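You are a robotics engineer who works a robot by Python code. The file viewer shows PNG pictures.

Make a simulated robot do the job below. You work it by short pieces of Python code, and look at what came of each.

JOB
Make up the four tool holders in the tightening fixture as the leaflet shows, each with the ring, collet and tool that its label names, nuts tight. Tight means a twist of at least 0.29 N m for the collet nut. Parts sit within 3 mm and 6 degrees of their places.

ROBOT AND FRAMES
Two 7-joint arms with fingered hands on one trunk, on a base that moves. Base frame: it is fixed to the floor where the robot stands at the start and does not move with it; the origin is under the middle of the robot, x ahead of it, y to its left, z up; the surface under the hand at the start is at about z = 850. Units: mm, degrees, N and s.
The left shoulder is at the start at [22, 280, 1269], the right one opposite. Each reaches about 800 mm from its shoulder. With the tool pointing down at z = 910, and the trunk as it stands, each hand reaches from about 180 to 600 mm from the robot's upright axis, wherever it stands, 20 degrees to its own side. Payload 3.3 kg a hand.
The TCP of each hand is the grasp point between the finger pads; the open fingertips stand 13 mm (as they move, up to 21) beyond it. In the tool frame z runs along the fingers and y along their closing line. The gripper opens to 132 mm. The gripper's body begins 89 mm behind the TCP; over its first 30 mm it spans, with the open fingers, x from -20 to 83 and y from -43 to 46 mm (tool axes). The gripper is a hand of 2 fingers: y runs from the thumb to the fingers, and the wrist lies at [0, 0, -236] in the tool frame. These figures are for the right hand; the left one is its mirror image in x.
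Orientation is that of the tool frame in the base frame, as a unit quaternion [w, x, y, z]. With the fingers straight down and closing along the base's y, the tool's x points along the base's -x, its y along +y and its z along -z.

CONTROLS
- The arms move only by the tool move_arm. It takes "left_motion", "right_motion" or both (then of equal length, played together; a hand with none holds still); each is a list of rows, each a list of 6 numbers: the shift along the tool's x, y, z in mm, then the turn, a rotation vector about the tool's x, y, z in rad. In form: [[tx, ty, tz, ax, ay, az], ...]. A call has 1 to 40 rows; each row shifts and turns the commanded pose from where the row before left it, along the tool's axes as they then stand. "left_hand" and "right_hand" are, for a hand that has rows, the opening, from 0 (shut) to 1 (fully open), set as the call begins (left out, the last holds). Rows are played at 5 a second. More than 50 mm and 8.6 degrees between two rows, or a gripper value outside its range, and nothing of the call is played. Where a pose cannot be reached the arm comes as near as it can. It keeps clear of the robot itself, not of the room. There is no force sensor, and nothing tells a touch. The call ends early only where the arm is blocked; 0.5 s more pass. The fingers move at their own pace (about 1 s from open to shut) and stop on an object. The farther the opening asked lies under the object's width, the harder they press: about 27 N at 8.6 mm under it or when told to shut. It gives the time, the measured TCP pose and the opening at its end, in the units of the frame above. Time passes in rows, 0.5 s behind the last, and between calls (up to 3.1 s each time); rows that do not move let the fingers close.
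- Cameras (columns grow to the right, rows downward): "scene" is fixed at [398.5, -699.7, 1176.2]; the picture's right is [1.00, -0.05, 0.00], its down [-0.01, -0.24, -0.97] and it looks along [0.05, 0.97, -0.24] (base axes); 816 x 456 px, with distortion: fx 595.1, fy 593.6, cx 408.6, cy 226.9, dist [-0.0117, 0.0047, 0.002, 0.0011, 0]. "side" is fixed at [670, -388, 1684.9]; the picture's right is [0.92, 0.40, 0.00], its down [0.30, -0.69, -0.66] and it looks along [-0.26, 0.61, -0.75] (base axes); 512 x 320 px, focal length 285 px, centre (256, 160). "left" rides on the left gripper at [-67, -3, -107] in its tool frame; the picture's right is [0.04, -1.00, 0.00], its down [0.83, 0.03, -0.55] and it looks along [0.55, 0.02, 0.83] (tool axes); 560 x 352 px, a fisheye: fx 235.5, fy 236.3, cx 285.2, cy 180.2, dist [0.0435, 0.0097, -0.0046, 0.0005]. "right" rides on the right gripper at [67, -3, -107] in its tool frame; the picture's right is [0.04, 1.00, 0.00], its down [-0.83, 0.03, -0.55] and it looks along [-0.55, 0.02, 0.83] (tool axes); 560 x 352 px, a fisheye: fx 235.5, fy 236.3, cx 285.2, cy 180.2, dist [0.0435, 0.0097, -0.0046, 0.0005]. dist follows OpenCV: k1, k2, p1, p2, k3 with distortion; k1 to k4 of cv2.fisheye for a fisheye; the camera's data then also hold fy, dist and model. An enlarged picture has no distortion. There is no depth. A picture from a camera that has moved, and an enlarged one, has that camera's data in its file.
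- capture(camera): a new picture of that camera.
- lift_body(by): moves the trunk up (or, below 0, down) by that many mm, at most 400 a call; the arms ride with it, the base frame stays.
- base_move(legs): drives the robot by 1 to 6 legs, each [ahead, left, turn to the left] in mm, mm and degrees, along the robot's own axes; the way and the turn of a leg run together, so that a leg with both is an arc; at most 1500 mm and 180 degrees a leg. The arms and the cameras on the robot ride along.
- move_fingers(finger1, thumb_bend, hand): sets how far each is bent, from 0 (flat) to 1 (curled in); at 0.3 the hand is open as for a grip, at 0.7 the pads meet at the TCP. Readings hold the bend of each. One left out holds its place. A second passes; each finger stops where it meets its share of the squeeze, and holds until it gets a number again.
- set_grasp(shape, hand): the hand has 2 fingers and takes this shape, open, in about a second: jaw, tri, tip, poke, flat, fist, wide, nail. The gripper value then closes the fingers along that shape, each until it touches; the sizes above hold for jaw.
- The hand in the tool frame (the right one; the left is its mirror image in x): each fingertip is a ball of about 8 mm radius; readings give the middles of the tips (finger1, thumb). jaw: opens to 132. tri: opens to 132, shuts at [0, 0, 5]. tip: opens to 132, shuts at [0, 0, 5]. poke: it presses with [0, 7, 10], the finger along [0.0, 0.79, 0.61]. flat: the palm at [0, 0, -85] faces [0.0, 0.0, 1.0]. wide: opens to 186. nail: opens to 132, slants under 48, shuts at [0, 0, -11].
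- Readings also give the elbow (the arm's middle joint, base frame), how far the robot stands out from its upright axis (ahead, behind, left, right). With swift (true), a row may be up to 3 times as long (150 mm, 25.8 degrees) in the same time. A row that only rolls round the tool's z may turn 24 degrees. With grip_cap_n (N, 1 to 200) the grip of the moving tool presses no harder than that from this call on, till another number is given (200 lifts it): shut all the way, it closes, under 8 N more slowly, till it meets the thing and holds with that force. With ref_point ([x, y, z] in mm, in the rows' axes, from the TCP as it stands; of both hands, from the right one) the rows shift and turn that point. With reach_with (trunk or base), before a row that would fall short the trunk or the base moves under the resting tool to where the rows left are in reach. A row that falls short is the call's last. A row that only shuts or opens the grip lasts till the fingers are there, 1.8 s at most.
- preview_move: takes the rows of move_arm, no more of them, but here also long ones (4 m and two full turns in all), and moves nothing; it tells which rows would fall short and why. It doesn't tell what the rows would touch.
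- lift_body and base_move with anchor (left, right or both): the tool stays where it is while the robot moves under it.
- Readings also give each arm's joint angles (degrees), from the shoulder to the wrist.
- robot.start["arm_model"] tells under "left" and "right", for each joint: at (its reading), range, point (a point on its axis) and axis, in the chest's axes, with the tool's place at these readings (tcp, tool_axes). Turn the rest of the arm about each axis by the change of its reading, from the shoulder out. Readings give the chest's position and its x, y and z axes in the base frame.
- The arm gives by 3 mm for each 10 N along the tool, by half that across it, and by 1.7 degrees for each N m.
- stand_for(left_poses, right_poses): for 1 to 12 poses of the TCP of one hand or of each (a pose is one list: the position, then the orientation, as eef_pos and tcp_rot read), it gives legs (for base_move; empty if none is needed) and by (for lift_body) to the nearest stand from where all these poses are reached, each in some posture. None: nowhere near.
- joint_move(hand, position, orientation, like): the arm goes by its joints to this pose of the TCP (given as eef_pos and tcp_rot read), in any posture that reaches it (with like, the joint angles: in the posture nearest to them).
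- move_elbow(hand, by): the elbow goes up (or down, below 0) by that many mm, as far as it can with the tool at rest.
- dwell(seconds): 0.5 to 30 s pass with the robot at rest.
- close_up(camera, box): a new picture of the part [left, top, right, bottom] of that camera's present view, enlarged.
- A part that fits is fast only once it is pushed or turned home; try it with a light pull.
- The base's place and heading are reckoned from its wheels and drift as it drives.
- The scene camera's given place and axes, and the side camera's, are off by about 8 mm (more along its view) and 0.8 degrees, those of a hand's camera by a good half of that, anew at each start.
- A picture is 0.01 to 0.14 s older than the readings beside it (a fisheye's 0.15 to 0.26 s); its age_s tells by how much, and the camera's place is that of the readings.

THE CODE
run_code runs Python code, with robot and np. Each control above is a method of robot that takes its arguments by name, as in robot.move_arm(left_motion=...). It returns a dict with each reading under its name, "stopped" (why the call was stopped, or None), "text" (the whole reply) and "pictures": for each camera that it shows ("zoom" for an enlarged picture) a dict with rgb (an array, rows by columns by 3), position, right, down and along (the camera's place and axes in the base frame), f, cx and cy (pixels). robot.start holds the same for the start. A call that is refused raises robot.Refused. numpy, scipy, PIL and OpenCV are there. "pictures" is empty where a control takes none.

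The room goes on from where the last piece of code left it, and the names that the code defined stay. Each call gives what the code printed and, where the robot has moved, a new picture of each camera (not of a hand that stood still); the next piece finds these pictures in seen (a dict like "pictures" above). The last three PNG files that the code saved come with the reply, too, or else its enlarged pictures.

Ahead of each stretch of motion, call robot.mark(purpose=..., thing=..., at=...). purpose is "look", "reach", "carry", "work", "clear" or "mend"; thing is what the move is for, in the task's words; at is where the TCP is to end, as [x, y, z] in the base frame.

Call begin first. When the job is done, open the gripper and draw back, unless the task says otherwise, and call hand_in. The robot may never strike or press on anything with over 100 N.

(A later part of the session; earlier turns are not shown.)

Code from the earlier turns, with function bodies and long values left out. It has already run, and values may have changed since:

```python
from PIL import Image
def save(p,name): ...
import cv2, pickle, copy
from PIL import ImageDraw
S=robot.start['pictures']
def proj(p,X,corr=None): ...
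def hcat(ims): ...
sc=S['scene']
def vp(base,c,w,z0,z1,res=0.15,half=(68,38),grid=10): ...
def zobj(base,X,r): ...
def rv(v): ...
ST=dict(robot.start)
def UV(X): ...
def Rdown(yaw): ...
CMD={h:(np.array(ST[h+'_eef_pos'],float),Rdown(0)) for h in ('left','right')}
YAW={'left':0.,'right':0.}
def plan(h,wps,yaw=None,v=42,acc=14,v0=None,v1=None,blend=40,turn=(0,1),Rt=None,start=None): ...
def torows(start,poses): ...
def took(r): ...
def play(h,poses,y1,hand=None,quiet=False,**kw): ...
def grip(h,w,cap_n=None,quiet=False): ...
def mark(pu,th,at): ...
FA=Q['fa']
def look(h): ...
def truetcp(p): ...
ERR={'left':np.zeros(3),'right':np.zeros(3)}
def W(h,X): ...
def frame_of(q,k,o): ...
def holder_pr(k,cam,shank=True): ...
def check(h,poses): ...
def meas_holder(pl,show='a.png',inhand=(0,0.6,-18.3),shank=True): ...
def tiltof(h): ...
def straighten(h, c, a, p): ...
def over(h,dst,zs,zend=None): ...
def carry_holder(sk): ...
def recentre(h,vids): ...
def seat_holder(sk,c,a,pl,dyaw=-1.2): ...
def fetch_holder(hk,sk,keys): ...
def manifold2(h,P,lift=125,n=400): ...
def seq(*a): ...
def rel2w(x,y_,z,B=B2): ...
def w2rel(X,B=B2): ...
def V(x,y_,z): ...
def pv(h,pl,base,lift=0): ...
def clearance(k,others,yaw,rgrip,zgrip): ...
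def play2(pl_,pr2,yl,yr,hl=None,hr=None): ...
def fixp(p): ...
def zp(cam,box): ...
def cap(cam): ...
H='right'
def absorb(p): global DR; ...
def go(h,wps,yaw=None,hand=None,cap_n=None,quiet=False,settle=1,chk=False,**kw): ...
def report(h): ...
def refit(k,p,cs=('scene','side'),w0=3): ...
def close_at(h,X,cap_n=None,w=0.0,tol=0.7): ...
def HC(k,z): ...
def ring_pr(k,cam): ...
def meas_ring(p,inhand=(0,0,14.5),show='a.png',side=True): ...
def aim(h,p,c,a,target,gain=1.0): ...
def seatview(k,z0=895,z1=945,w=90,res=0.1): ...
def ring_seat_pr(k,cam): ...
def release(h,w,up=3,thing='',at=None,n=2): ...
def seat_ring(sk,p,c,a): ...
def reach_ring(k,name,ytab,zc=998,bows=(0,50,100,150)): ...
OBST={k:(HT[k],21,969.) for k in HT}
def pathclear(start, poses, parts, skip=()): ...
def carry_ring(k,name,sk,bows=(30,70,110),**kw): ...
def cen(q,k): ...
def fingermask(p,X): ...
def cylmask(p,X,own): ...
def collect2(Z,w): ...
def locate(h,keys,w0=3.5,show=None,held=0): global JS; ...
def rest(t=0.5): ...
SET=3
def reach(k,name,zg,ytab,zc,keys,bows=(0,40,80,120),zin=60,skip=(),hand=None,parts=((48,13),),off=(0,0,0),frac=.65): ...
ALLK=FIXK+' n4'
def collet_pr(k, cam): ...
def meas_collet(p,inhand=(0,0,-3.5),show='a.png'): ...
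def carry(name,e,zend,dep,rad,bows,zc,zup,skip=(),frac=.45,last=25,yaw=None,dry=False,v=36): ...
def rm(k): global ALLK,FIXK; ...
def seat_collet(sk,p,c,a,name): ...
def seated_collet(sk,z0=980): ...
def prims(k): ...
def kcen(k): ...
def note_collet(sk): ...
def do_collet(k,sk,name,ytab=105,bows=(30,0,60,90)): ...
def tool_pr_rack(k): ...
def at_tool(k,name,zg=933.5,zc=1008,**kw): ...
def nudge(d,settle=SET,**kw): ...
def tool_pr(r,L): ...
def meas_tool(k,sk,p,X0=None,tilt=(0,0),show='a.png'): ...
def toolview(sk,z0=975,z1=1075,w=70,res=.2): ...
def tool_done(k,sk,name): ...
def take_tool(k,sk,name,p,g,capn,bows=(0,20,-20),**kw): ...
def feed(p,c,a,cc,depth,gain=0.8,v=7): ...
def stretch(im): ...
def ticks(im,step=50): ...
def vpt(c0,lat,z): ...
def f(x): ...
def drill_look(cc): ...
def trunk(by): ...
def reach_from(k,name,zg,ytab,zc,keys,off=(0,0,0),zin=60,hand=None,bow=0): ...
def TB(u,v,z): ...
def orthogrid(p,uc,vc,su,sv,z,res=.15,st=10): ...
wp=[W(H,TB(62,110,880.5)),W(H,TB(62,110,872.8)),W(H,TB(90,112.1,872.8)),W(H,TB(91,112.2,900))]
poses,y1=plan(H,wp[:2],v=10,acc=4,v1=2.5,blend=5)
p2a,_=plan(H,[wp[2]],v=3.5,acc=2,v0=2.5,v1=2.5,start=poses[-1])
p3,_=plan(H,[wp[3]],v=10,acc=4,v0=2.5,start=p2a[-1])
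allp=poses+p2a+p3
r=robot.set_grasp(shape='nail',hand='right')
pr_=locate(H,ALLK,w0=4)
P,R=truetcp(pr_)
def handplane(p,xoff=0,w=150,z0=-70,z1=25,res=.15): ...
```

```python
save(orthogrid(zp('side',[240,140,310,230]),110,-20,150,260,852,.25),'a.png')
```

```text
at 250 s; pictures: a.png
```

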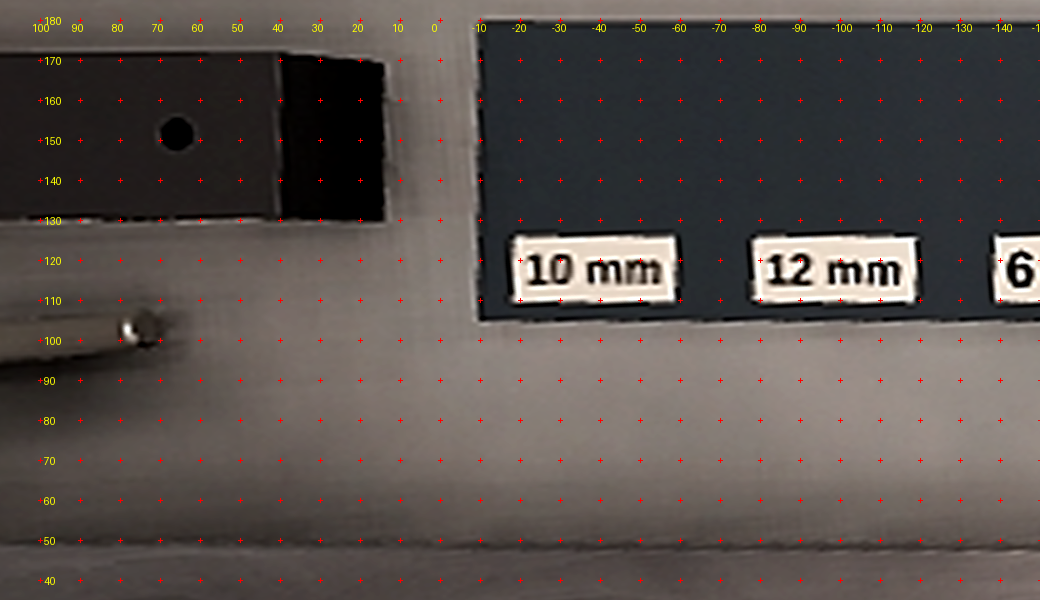

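```python
def Rlevel(az,camdown=True):
    z=np.array([np.cos(np.radians(FA+az)),np.sin(np.radians(FA+az)),0]); x=np.array([0,0,-1. if camdown else 1.]); return np.c_[x,np.cross(z,x),z]
def pvp(pl,lift=0):
    rows=torows(CMD[H],[(np.array(P,float)-[0,0,lift],R) for P,R in pl]); t=robot.preview_move(right_motion=rows)['text'].split('\n')[0]
    return 'ok' if 'every row' in t else t[28:150]
def Rp(az,pitch): # hand down, head toward az, pitched up by pitch
    return rv(np.array([np.sin(np.radians(FA+az)),-np.cos(np.radians(FA+az)),0])*pitch)@Rdown(FA+az)
print(Rp(0,90).round(2),Rlevel(0).round(2))
for az0,az1 in ((0,0),(0,20),(30,30),(45,45),(60,60),(90,90),(30,60),(-20,-20)):
    base_=[(TB(90,120,900),Rp(95,0)),(TB(90,120,866),Rp(95,0)),(TB(100,-20,870),Rp(95,0)),(TB(142,-110,868),Rp(az0,0)),(TB(142,-110,853),Rp(az0,0))]
    print(az0,az1,[pvp(base_+[(TB(140,-130,1000),Rp(az0,0)),(TB(90,-180,1060),Rp((az0+az1)/2,45)),(TB(10,-165,1060),Rp(az1,90)),(TB(10,-165,988),Rp(az1,90)),(TB(-30,-175,1000),Rp(az1,90))],lf) for lf in (0,)])
save(np.zeros((8,8,3),np.uint8),'a.png')
```

```text
[[-0.   -0.32  0.95]
 [-0.    0.95  0.32]
 [-1.    0.   -0.  ]] [[ 0.   -0.32  0.95]
 [ 0.    0.95  0.32]
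 [-1.    0.    0.  ]]
0 0 [" row 7, 8, 9 (row 7: the arm can't take that pose from this posture; short by 20.0 mm and 10.0 degrees; another posture of"]
0 20 ['ok']
30 30 ['ok']
45 45 ['ok']
60 60 ['ok']
90 90 ['ok']
30 60 ['ok']
-20 -20 [' row 8, 9, 10 (row 8: joint 6 at its end (1 is at the shoulder); short by 61.0 mm and 34.0 degrees; the last pose is in re']
at 250 s; pictures: scene, side, a.png
```

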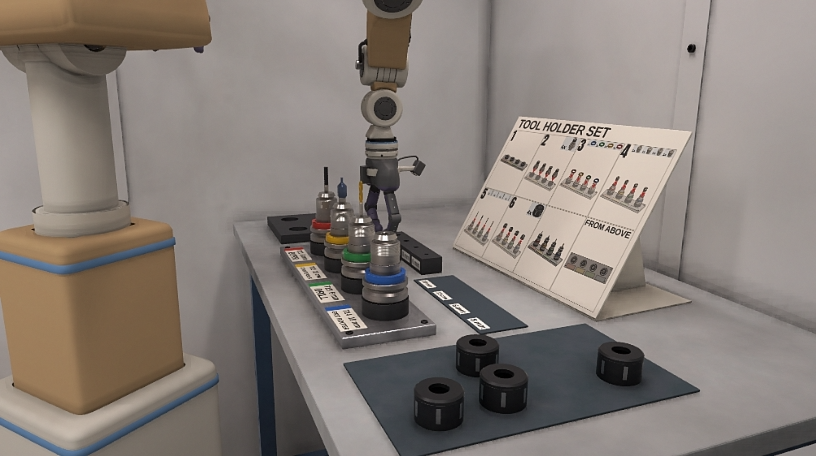

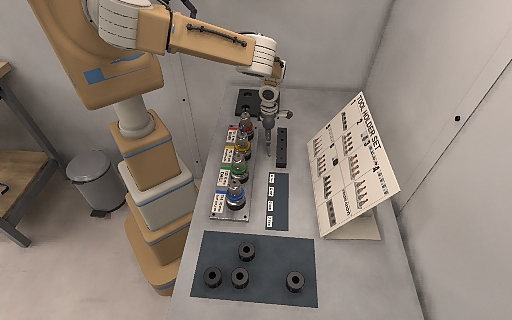

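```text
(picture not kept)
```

```python
r=robot.set_grasp(shape='jaw',hand='right'); took(r)
P,R=CMD[H]; p0,_=plan(H,[W(H,TB(110.5,124,893))],v=4,acc=3)
play(H,p0+[p0[-1]]*2,YAW[H],0.02,quiet=True)
p1,_=plan(H,[W(H,TB(110.5,124,872.6))],v=8,acc=3,v1=2); p2,_=plan(H,[W(H,TB(96.8,122.7,872.6))],v=2.5,acc=2,v0=2,v1=1,start=p1[-1])
p3,y1=plan(H,[W(H,TB(99,123,884)),W(H,TB(88,121,896))],v=8,acc=3,v0=2,start=p2[-1],blend=6)
allp=p1+p2+p3; play(H,allp+[allp[-1]]*SET,YAW[H])
pr_=locate(H,ALLK,w0=4); P,R=truetcp(pr_); print(UV(P),P[2])
save(orthogrid(zobj(pr_,TB(85,115,856),75),88,120,50,140,855.5),'a.png')
```

```text
right t 258.1 err [ 0.34 -4.59 -1.38] rot [-0.52  0.2   0.07] w 11.5 j [  68.   19. -115.   58.  -52.   -3. -102.] 
loc tries 1 n 102 med 0.06 jit [ 0.13  0.15  0.05 -0.5  -1.71 -0.33] true [397.66 383.62 896.87] err [-0.56  1.09 -0.72] tilt [-0.62  0.05  0.11]
[ 88.38 121.03] 896.8661027138646
at 258 s; pictures: scene, right, side, a.png
```

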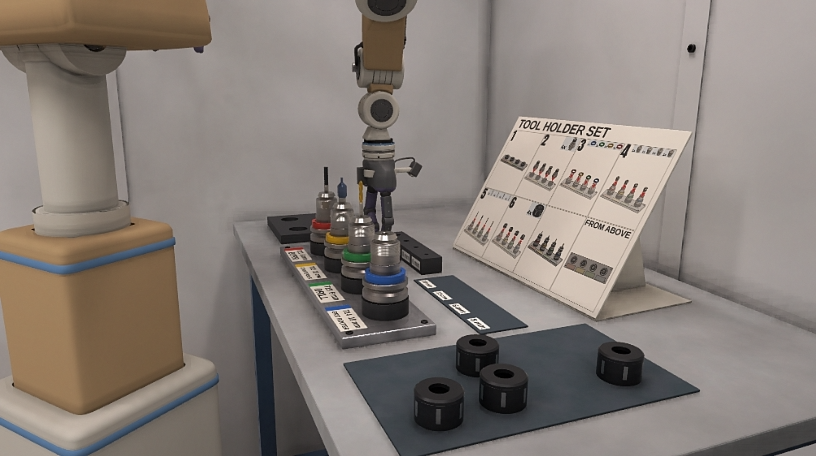

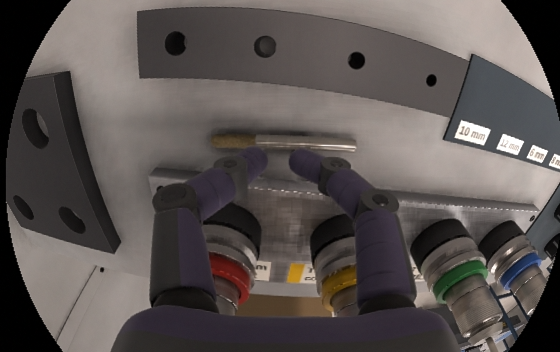

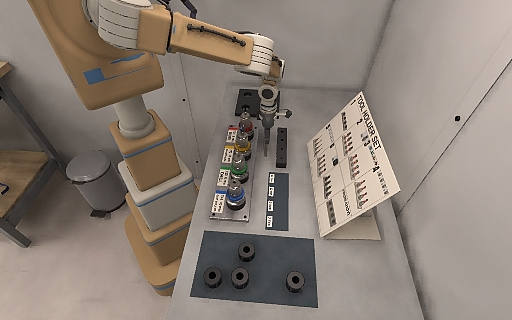

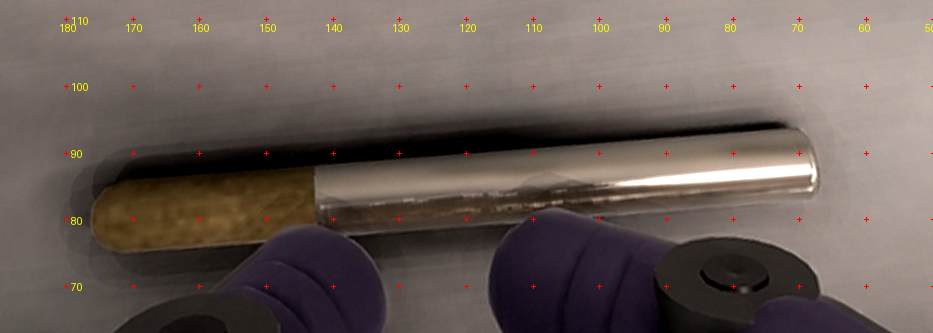

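```python
poses,y1=plan(H,[W(H,TB(84.6,121,890)),W(H,TB(84.6,121,877))],yaw=FA+94.7,turn=(0,.6),v=6,acc=3,blend=2)
play(H,poses+[poses[-1]]*SET,y1,18/132)
pr_=locate(H,ALLK,w0=4); P,R=truetcp(pr_); print(UV(P),P[2],ST['right_fingertips'])
save(hcat([orthogrid(zobj(pr_,TB(85,105,856),65),85,105,60,100,855.5),zp('side',[250,130,290,165])['rgb']]),'a.png')
```

```text
right t 262.8 err [-0.7  -4.61 -1.62] rot [-0.42  0.29  0.1 ] w 17.8 j [ 55.  18. -88.  47. -60. -17. -32.] 
loc tries 7 n 58 med 0.04 jit [-0.04  0.05 -0.08  1.89  2.07  1.97] true [393.2  382.14 876.02] err [-1.46  0.86 -1.69] tilt [-0.39  0.23  0.18]
[ 83.67 121.07] 876.021409263109 [[-0.3, 16.7, 5.2], [0.4, -17.1, 4.2]]
at 263 s; pictures: scene, right, side, a.png
```

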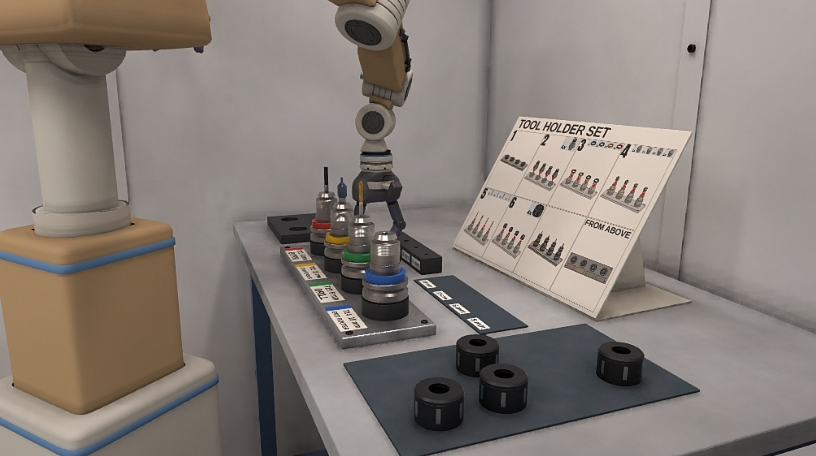

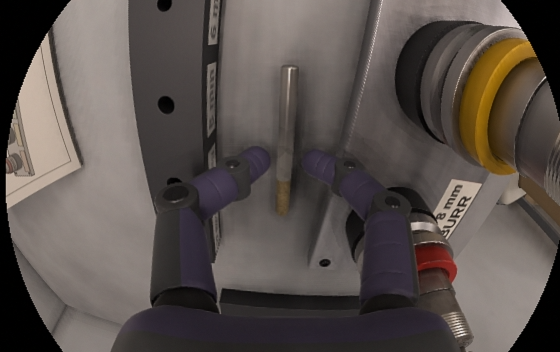

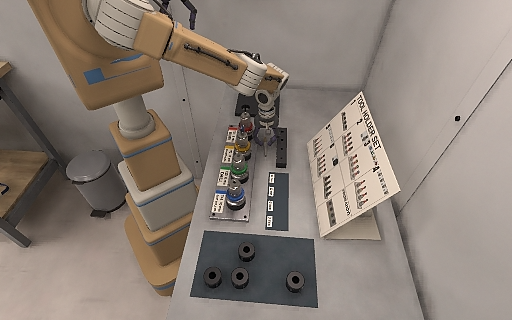

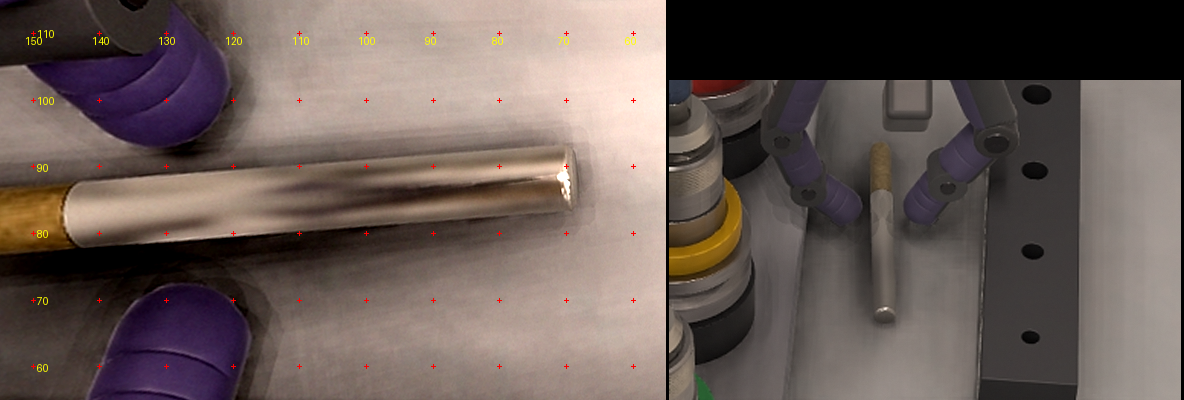

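```python
import inspect
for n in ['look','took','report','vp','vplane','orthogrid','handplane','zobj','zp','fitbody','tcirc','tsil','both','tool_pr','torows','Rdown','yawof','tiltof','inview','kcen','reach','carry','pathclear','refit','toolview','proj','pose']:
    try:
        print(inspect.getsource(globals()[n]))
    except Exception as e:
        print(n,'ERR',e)
print(ALLK); print(OBST); print(ERR, CMD[H], YAW)
print(ST)
pr=look(H); ps=look('scene'); pd=look('side')
save(hcat([cv2.resize(pr['rgb'],(840,528)),cv2.resize(pd['rgb'],(845,528))]),'a.png')
```

```text
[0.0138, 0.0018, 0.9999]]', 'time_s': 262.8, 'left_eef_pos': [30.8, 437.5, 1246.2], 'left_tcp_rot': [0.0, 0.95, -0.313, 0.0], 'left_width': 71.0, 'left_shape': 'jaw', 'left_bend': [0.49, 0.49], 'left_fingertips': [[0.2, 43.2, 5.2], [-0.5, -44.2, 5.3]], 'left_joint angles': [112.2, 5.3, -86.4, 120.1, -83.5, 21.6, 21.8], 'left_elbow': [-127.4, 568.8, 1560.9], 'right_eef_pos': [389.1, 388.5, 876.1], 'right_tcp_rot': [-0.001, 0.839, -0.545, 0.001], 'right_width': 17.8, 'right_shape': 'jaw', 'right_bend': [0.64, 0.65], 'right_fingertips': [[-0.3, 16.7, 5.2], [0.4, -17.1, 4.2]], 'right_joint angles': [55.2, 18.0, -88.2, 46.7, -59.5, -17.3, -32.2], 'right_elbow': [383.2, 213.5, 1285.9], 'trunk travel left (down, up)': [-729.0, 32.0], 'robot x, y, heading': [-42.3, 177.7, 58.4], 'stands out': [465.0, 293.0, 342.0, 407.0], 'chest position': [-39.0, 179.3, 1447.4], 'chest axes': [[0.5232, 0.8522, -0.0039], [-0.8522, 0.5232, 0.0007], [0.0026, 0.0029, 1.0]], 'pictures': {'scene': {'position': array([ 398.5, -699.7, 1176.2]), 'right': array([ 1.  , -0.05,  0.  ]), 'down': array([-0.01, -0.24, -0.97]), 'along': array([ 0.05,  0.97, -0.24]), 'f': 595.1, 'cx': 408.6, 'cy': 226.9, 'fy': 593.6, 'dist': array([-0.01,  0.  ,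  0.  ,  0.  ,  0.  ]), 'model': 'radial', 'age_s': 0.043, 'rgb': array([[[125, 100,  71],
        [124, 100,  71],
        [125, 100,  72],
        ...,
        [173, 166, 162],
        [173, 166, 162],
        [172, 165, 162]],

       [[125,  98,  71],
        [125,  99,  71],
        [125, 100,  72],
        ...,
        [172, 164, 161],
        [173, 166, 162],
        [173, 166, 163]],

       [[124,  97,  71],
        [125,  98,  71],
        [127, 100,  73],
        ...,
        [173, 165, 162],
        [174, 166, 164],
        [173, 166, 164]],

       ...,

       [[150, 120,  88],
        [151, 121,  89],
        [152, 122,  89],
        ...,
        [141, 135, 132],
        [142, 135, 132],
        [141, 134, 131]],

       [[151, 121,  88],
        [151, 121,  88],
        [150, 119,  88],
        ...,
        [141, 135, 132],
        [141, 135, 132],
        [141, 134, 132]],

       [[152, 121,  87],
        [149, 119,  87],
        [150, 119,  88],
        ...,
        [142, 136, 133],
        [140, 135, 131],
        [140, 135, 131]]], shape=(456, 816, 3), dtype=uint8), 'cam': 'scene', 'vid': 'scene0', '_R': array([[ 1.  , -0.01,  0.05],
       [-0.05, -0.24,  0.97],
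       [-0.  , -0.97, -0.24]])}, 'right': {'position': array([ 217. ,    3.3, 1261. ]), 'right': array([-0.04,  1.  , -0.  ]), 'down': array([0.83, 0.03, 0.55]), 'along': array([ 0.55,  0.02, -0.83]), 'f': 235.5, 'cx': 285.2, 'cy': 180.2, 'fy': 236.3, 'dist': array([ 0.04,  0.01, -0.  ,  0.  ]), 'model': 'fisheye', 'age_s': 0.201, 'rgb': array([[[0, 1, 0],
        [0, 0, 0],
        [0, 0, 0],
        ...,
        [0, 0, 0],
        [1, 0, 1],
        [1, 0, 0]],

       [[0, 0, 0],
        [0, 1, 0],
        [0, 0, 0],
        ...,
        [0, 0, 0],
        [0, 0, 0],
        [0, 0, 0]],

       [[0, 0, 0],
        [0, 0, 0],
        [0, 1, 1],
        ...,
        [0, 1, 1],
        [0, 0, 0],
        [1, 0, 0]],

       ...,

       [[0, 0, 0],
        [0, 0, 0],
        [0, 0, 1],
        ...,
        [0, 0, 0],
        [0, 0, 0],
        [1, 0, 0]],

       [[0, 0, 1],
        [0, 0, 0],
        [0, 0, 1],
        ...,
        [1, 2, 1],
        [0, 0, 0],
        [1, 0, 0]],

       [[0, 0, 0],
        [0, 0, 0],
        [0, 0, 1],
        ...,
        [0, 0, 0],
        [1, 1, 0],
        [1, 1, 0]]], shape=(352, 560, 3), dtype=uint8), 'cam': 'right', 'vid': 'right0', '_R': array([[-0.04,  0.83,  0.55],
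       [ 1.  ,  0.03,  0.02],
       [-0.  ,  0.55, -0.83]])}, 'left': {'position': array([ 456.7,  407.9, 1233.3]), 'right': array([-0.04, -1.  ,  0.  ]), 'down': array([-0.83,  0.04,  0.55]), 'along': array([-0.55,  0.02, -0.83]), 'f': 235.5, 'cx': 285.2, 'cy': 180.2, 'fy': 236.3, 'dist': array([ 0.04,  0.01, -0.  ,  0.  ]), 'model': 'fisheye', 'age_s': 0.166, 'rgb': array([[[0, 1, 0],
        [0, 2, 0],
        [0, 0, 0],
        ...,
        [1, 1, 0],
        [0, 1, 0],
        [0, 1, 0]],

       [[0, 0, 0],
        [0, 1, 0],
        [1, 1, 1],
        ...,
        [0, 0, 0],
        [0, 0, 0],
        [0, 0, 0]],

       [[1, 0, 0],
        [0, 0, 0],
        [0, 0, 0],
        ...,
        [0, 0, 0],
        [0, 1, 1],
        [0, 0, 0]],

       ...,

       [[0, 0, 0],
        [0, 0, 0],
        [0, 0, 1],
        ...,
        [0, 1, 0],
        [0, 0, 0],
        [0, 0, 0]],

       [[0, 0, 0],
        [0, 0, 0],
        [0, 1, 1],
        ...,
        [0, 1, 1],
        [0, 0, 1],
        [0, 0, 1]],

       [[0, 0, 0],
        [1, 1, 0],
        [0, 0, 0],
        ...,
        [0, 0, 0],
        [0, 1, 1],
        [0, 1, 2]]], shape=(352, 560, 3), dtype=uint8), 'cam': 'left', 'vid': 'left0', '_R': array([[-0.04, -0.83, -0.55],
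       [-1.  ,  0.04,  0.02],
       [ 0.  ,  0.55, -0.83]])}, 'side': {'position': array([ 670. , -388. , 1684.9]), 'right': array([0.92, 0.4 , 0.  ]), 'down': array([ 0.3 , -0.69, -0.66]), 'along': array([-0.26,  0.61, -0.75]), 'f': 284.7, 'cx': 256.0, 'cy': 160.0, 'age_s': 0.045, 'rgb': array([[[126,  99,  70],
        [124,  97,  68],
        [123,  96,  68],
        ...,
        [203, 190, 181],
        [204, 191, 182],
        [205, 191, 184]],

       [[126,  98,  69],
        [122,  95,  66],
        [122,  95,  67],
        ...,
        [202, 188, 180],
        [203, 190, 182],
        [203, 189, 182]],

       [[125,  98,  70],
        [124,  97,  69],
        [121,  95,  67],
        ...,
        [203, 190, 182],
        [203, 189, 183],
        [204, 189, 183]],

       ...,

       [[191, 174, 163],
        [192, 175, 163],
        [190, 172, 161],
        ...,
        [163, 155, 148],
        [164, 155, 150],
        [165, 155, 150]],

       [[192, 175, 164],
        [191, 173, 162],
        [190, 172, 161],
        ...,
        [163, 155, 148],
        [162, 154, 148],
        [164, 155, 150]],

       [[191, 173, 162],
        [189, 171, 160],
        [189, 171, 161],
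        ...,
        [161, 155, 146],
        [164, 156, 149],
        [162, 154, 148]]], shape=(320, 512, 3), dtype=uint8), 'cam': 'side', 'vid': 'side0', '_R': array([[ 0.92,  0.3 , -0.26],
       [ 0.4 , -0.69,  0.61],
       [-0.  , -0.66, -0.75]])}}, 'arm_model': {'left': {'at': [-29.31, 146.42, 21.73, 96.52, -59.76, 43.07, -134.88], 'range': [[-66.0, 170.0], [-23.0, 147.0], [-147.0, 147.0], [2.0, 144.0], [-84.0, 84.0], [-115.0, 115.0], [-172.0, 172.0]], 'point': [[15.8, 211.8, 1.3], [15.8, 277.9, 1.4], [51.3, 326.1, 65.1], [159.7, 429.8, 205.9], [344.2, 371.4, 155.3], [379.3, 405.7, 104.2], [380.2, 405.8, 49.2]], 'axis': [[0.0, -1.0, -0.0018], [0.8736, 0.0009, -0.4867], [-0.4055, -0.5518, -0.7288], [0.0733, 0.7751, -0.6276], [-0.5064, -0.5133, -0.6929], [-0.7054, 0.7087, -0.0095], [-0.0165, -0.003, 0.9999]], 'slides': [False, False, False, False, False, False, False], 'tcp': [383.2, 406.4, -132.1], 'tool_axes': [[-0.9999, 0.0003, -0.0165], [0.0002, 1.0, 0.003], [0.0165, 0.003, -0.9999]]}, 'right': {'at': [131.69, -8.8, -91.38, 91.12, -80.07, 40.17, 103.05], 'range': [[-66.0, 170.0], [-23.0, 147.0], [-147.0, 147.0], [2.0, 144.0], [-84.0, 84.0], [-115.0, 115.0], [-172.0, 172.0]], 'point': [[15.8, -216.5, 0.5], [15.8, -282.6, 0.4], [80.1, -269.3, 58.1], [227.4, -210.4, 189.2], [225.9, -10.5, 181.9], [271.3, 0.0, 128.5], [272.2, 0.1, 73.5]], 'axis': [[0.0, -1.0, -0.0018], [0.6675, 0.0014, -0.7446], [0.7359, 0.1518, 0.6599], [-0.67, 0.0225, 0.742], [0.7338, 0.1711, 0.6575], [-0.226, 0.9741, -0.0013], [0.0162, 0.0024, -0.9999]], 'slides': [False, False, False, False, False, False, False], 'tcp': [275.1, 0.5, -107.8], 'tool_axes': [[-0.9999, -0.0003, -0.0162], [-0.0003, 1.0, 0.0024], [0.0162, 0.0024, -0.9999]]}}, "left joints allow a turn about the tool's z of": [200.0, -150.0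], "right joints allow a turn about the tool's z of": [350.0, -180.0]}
at 263 s; pictures: a.png
```

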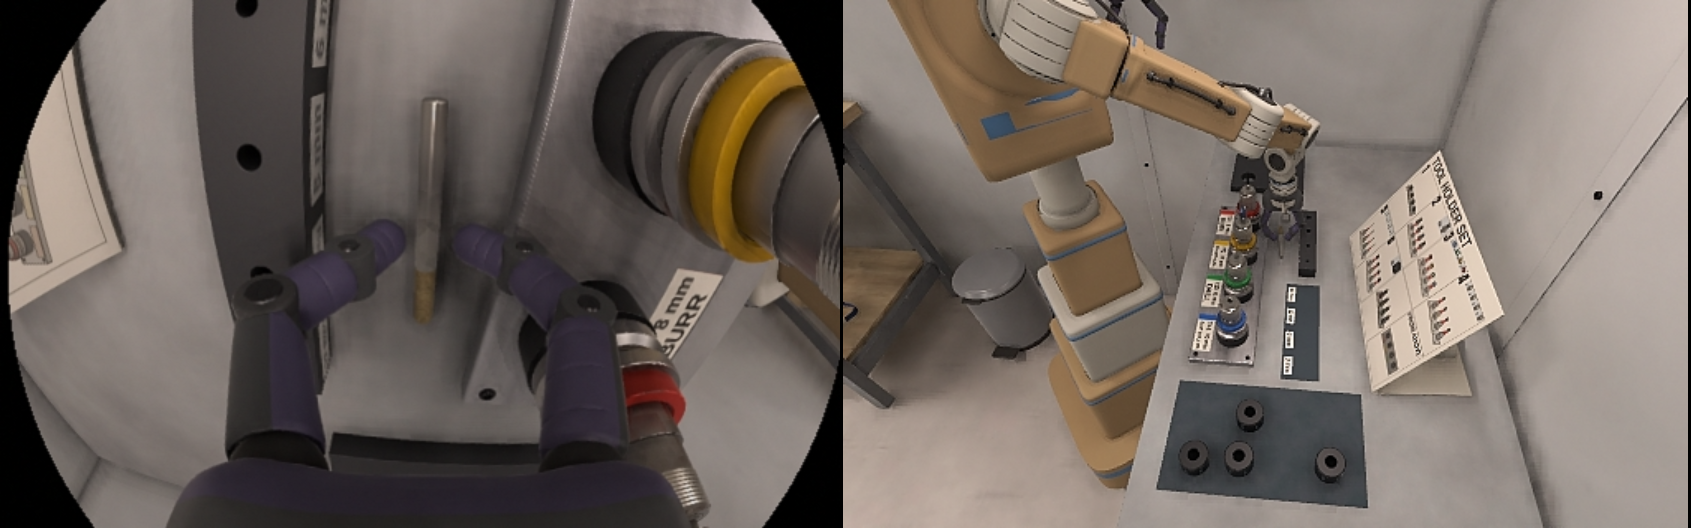

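```python
X=TB(84.5,121,864.3)
mark('mend','10 mm grit router',X)
go(H,[W(H,X)],v=4,acc=2,v0=2.5,v1=1.5,settle=1)
grip(H,0.0,cap_n=5)
P,R=CMD[H]; play(H,[(P,R)]*3,YAW[H])
print(ST['right_fingertips'],ST['right_bend'])
p=locate(H,ALLK,held=0); Pt,Rt=truetcp(p); print(UV(Pt),Pt[2])
z=zp(H,[200,40,380,240])
save(hcat([cv2.resize(stretch(z['rgb']),None,fx=1.3,fy=1.3),handplane(p,0,80,-40,25,.12)]),'a.png')
```

```text
right t 264.0 err [ 0.3  -4.32 -3.19] rot [-0.42  0.29  0.1 ] w 17.9 j [ 54.  16. -89.  42. -58. -16. -35.] 
right t 264.9 err [ 0.3  -4.62 -2.79] rot [-0.39  0.13  0.1 ] w 1.9 j [ 54.  16. -89.  42. -58. -16. -35.] 
right t 265.6 err [ 0.4  -4.52 -3.09] rot [-0.39  0.13  0.1 ] w 3.8 j [ 54.  16. -89.  42. -58. -16. -35.] 
[[-0.3, 9.1, 4.7], [1.0, -10.0, 5.5]] [0.69, 0.69]
loc tries 7 n 54 med 0.02 jit [ 0.02  0.04 -0.08  2.17  1.95  1.87] true [394.91 382.02 865.29] err [-0.55  0.54 -0.7 ] tilt [-0.41  0.18  0.2 ]
[ 85.25 120.41] 865.2947547393536
at 266 s; pictures: scene, right, side, a.png
```

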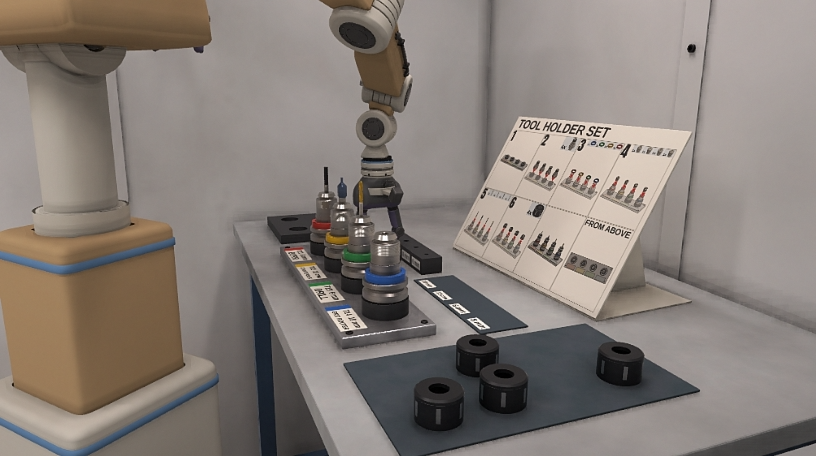

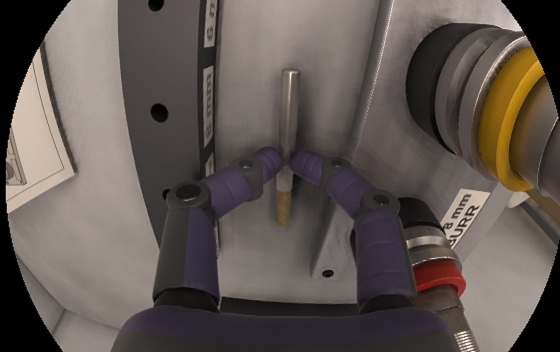

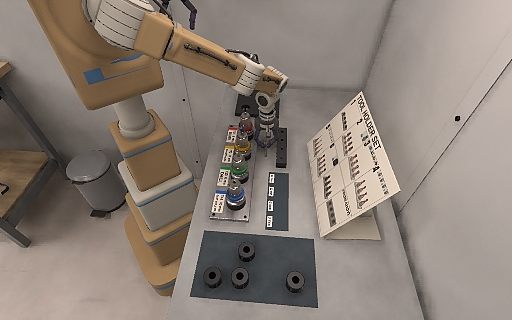

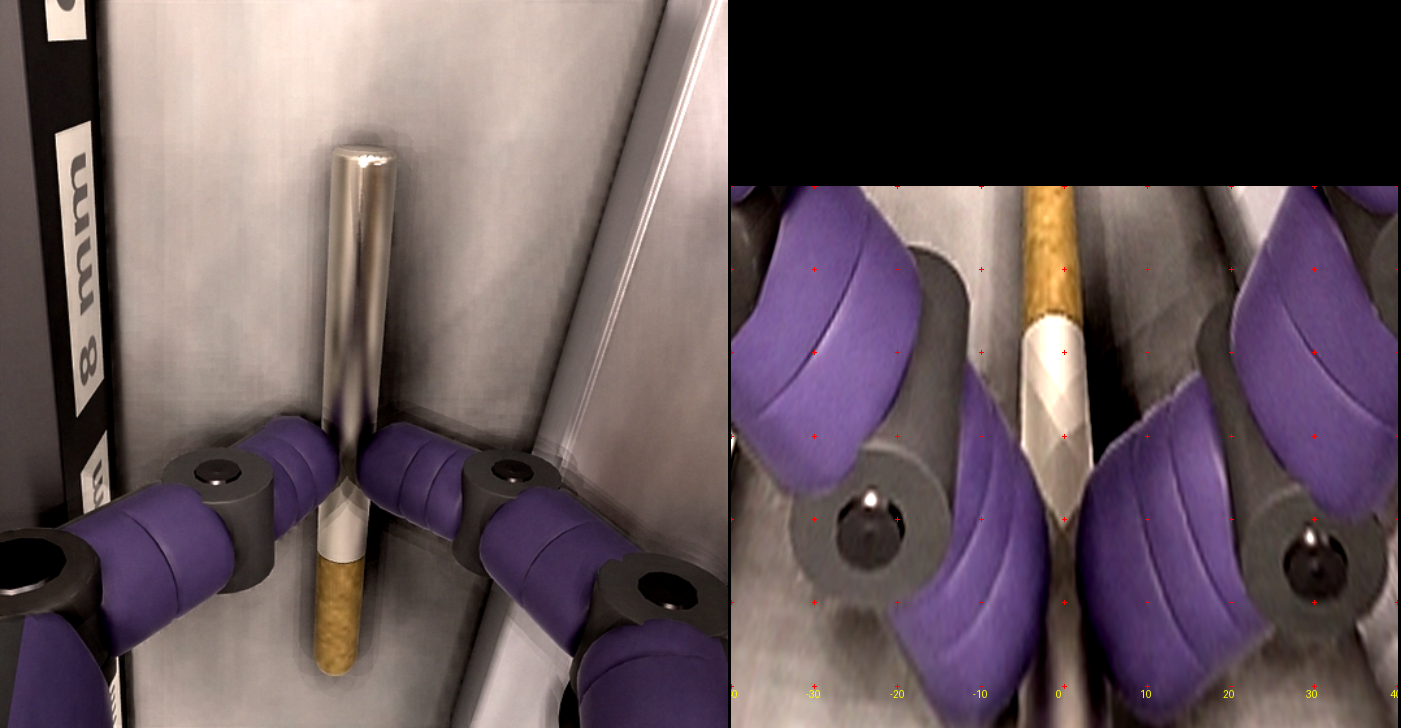

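```python
X=TB(142,-110,868.2)
P=CMD[H][0]
wps=[P+[0,0,6],W(H,TB(87,-15,872.5)),W(H,TB(140,-85,873)),W(H,TB(142,-110,872)),W(H,X)]
poses,y1=plan(H,wps,yaw=FA+91,v=26,acc=7,v0=2.5,v1=1.5,blend=[5,50,20,4],turn=(.4,.9))
print(len(poses),check(H,poses))
mark('mend','10 mm grit router',X)
play(H,poses+[poses[-1]]*2,y1)
print(ST['right_fingertips'],ST['right_bend'])
p=locate(H,ALLK,held=0); Pt,Rt=truetcp(p); print(UV(Pt),Pt[2])
z=zp(H,[200,40,380,240])
save(hcat([stretch(z['rgb']),vp(sc,Pt[:2],100,845,905,.12,(50,30),5)]),'a.png')
```

```text
13 True
right t 268.7 err [-0.12 -4.85 -1.1 ] rot [-0.46  0.04  0.34] w 0.0 j [ 46.  54. -90.  68. -47. -10. -42.] 
[[0.3, 6.2, 4.8], [0.1, -6.0, 5.2]] [0.71, 0.7]
loc tries 1 n 72 med 0.05 jit [-0.1   0.1  -0.06  3.15  0.91  2.38] true [522.45 181.46 868.97] err [-0.8  -0.07  0.07] tilt [-0.37  0.24  0.3 ]
[ 141.57 -110.5 ] 868.9746390704054
at 269 s; pictures: scene, right, side, a.png
```

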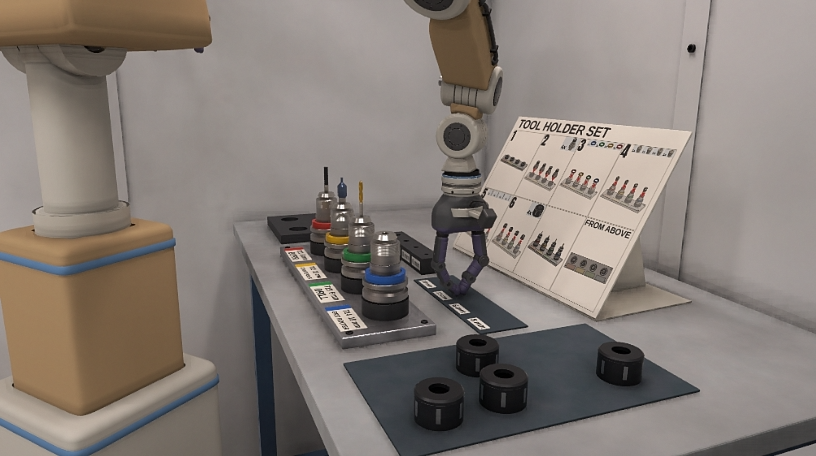

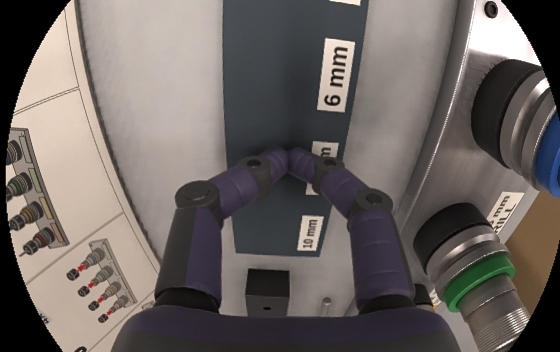

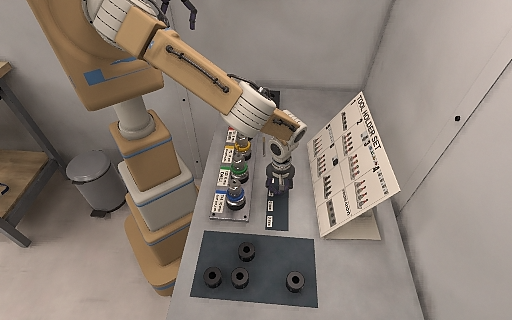

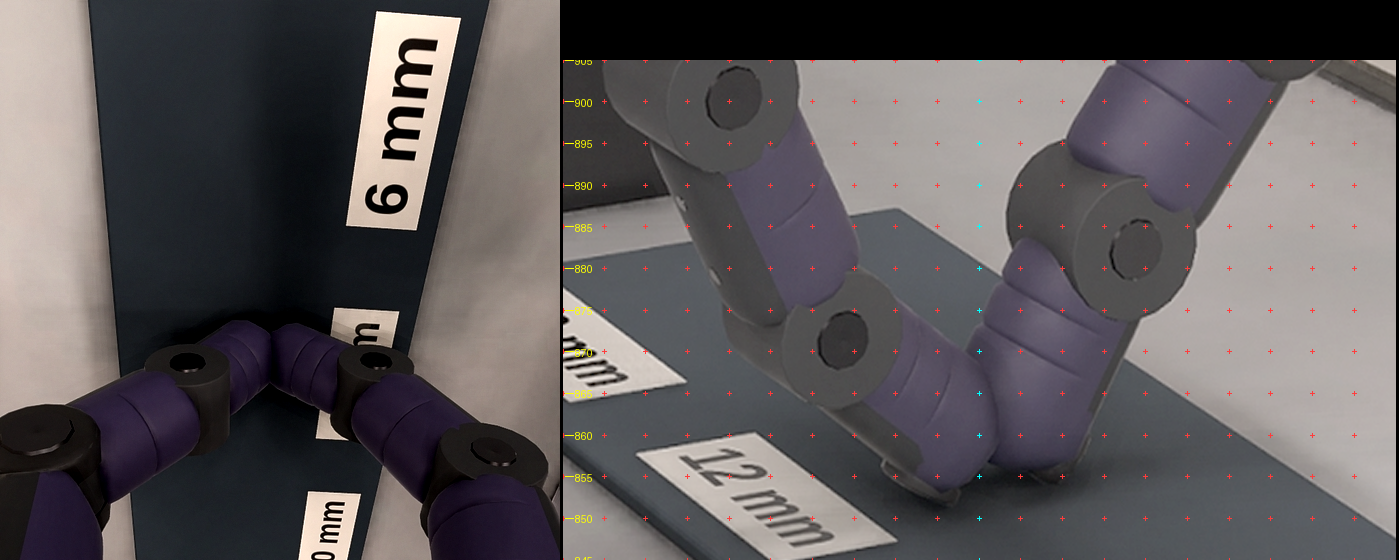

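```python
z=zp(H,[280,270,380,345]); z['vid']=p['vid']
ims=[stretch(z['rgb'])]
o1=orthogrid(z,85,90,100,120,855.5,.2,10)
zs=zobj(S['scene'],TB(85,120,856),70); zd=zobj(S['side'],TB(85,120,856),80)
save(hcat([ims[0],o1]),'a.png'); save(hcat([stretch(zs['rgb']),stretch(zd['rgb'])]),'b.png')
```

```text
at 269 s; pictures: a.png, b.png
```

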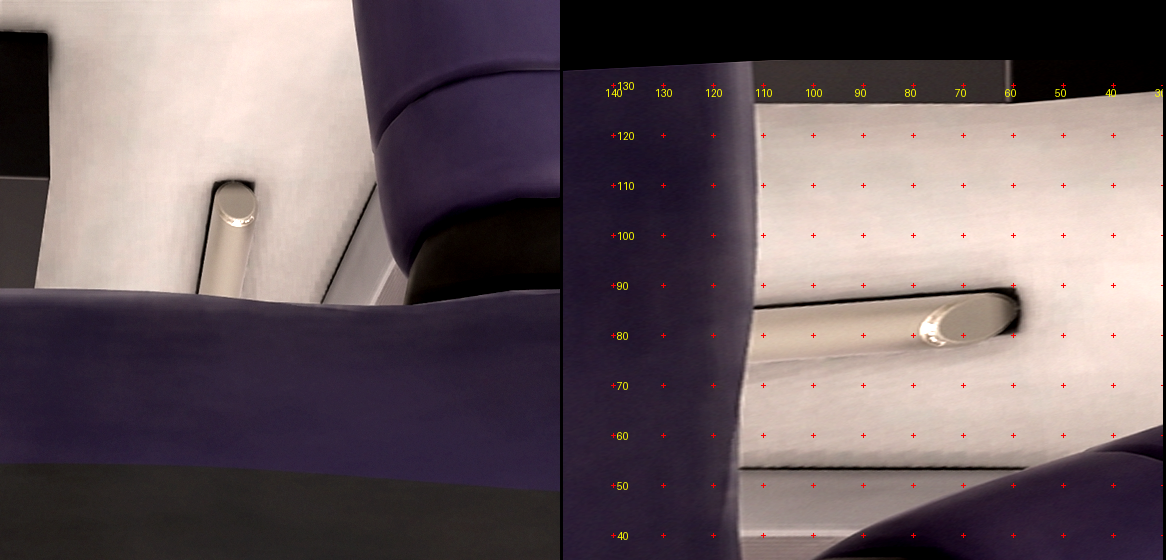

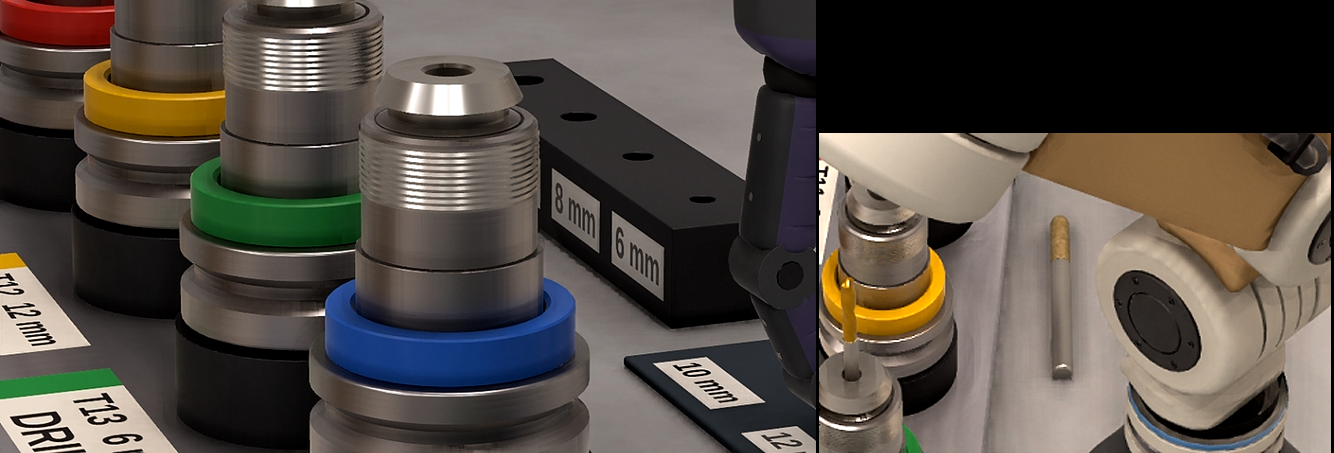

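```python
z2=zp(H,[220,200,380,320]); z2['vid']=p['vid']
a=orthogrid(z2,115,0,90,70,852.9,.14,10); b=orthogrid(z2,115,0,90,70,850.5,.14,10)
c=orthogrid(zd,85,120,70,140,855.5,.2,10)
save(hcat([a,b]),'a.png'); save(c,'b.png')
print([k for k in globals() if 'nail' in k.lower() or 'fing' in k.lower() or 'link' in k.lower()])
```

```text
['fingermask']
at 269 s; pictures: a.png, b.png
```

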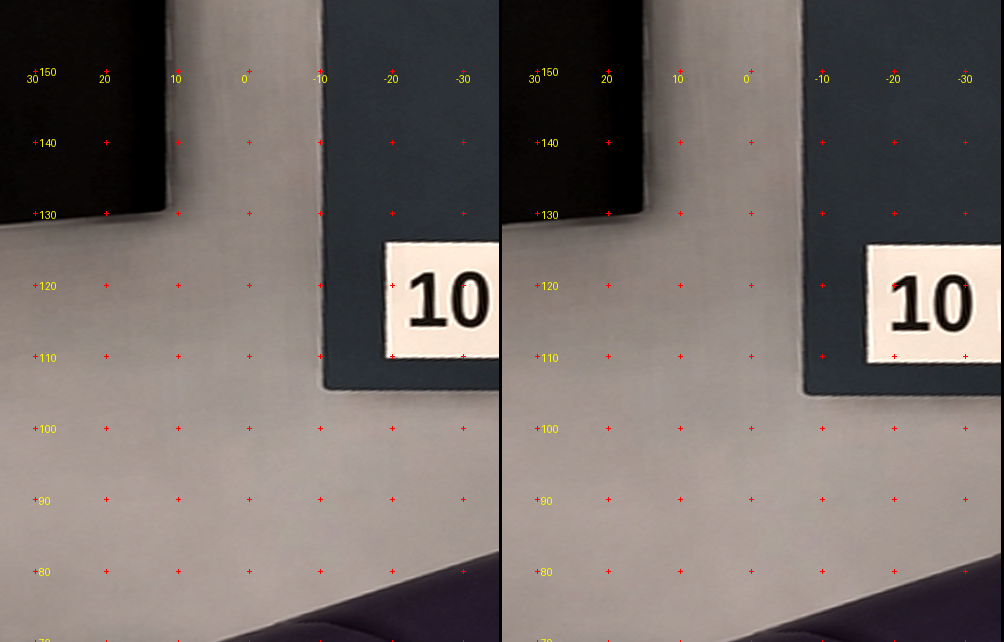

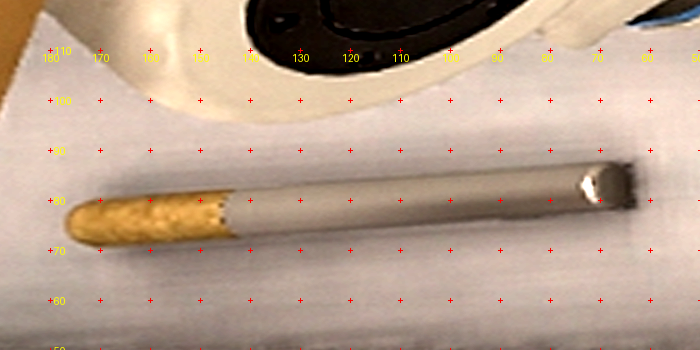

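```python
P=CMD[H][0]; X=TB(78.5,134.5,877)
wps=[P+[0,0,14],W(H,TB(92,-25,895)),W(H,TB(90,70,893)),W(H,TB(79,134.5,890)),W(H,X)]
poses,y1=plan(H,wps,yaw=FA+94.3,v=34,acc=9,v0=4,v1=2,blend=[12,50,30,10],turn=(.1,.8))
print(len(poses),check(H,poses))
mark('mend','10 mm grit router',TB(78.5,134.5,864))
play(H,poses+[poses[-1]]*SET,y1,hand=0.125)
print(ST['right_fingertips'],ST['right_bend'])
p=locate(H,ALLK,held=0); Pt,Rt=truetcp(p); print(UV(Pt),Pt[2])
z=zp(H,[200,40,380,240]); z['vid']=p['vid']
save(hcat([stretch(z['rgb']),orthogrid(z,80,120,70,140,855.5,.18,10)]),'a.png')
```

```text
12 True
right t 271.8 err [-0.24 -4.02 -2.03] rot [-0.26  0.32 -0.23] w 16.4 j [ 56.  15. -88.  43. -60. -17. -32.] 
[[-0.6, 16.0, 5.2], [0.3, -17.1, 3.7]] [0.65, 0.65]
loc tries 7 n 59 med 0.04 jit [-0.01 -0.   -0.05  1.97  2.61  1.63] true [384.03 394.57 875.56] err [-0.75  1.3  -1.37] tilt [-0.23  0.38 -0.13]
[ 78.99 135.78] 875.559879045308
at 272 s; pictures: scene, right, side, a.png
```

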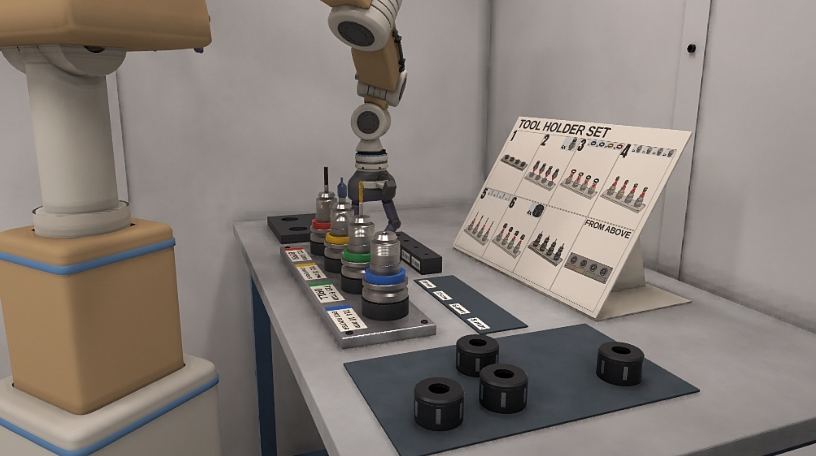

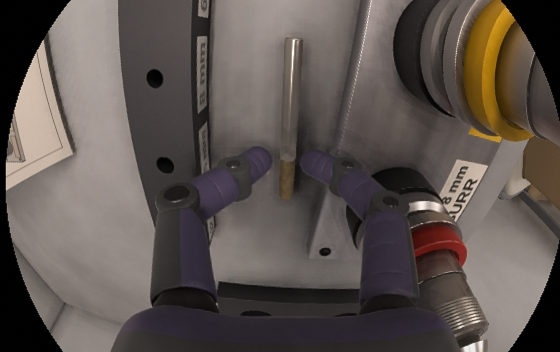

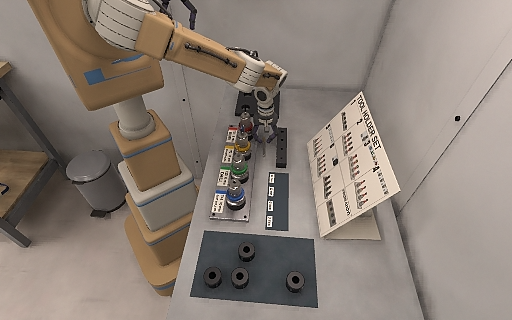

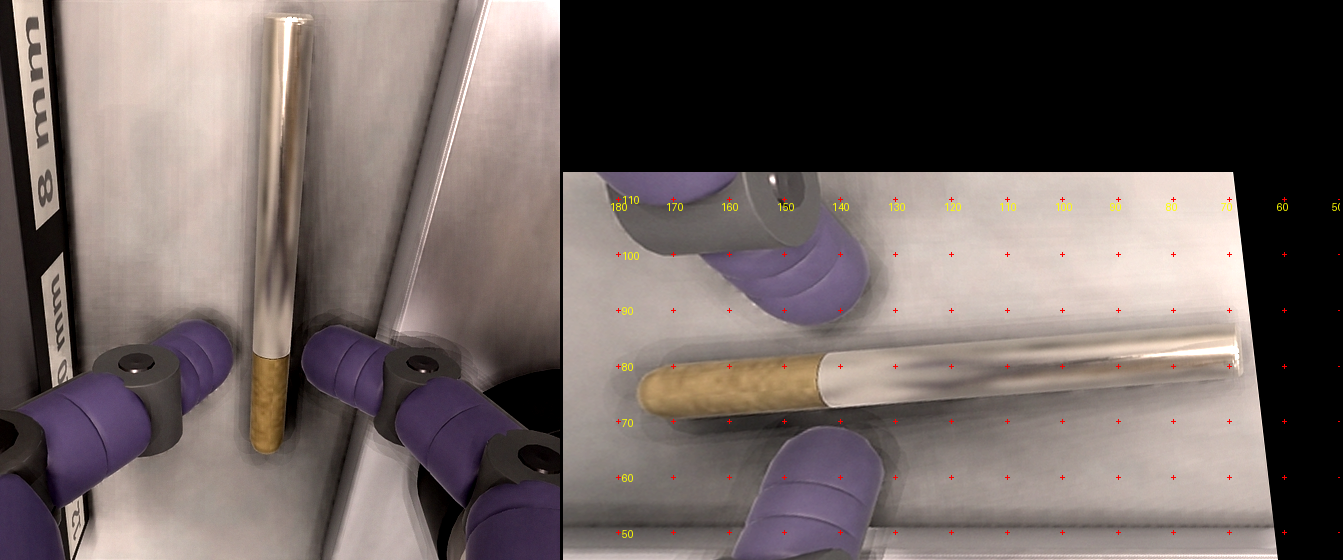

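```python
def cz(u,v,z): 
    X=W(H,TB(u,v,0)); X[2]=z; return X
mark('mend','10 mm grit router',TB(101.8,2.5,865))
go(H,[cz(78.3,134.5,865.1)],v=4,acc=2,v0=2.5,v1=1.5,settle=0,quiet=True)
grip(H,0.0,cap_n=5)
print(ST['right_fingertips'])
assert ST['right_width']>0.8
ERR[H]=np.array([-0.75,0.6,-0.6])
poses,y1=plan(H,[cz(89.5,60,864.7),cz(90,13,864.4),cz(101.8,2.5,864.3)],yaw=FA+70,v=13,acc=3,v0=2,v1=1.5,blend=[30,8],turn=(.15,.95))
print(len(poses),check(H,poses))
play(H,poses+[poses[-1]]*2,y1)
print(ST['right_fingertips'],ST['right_bend'])
p=locate(H,ALLK,held=0); Pt,Rt=truetcp(p); print(UV(Pt),Pt[2])
z=zp(H,[200,20,380,240]); z['vid']=p['vid']
save(hcat([stretch(z['rgb']),orthogrid(z,95,-5,90,140,855.5,.18,10)]),'a.png')
```

```text
right t 274.1 err [-0.31 -3.78 -0.8 ] rot [-0.48  0.2  -0.07] w 5.4 j [ 55.  13. -89.  39. -58. -15. -34.] 
[[-0.4, 8.0, 3.9], [-0.4, -11.4, 4.4]]
14 True
right t 277.4 err [-1.38 -5.53  0.9 ] rot [-0.37  0.37 -0.08] w 5.4 j [ 46.  40. -83.  66. -55. -20. -12.] 
[[-0.4, 9.2, 3.9], [-0.1, -9.6, 4.0]] [0.7, 0.68]
loc tries 7 n 57 med 0.05 jit [-0.01  0.17  0.03  4.22  1.58  1.7 ] true [446.76 275.36 864.95] err [-2.46  0.27  0.65] tilt [-0.27  0.62 -0.14]
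[100.07   2.74] 864.9499745958533
at 277 s; pictures: scene, right, side, a.png
```

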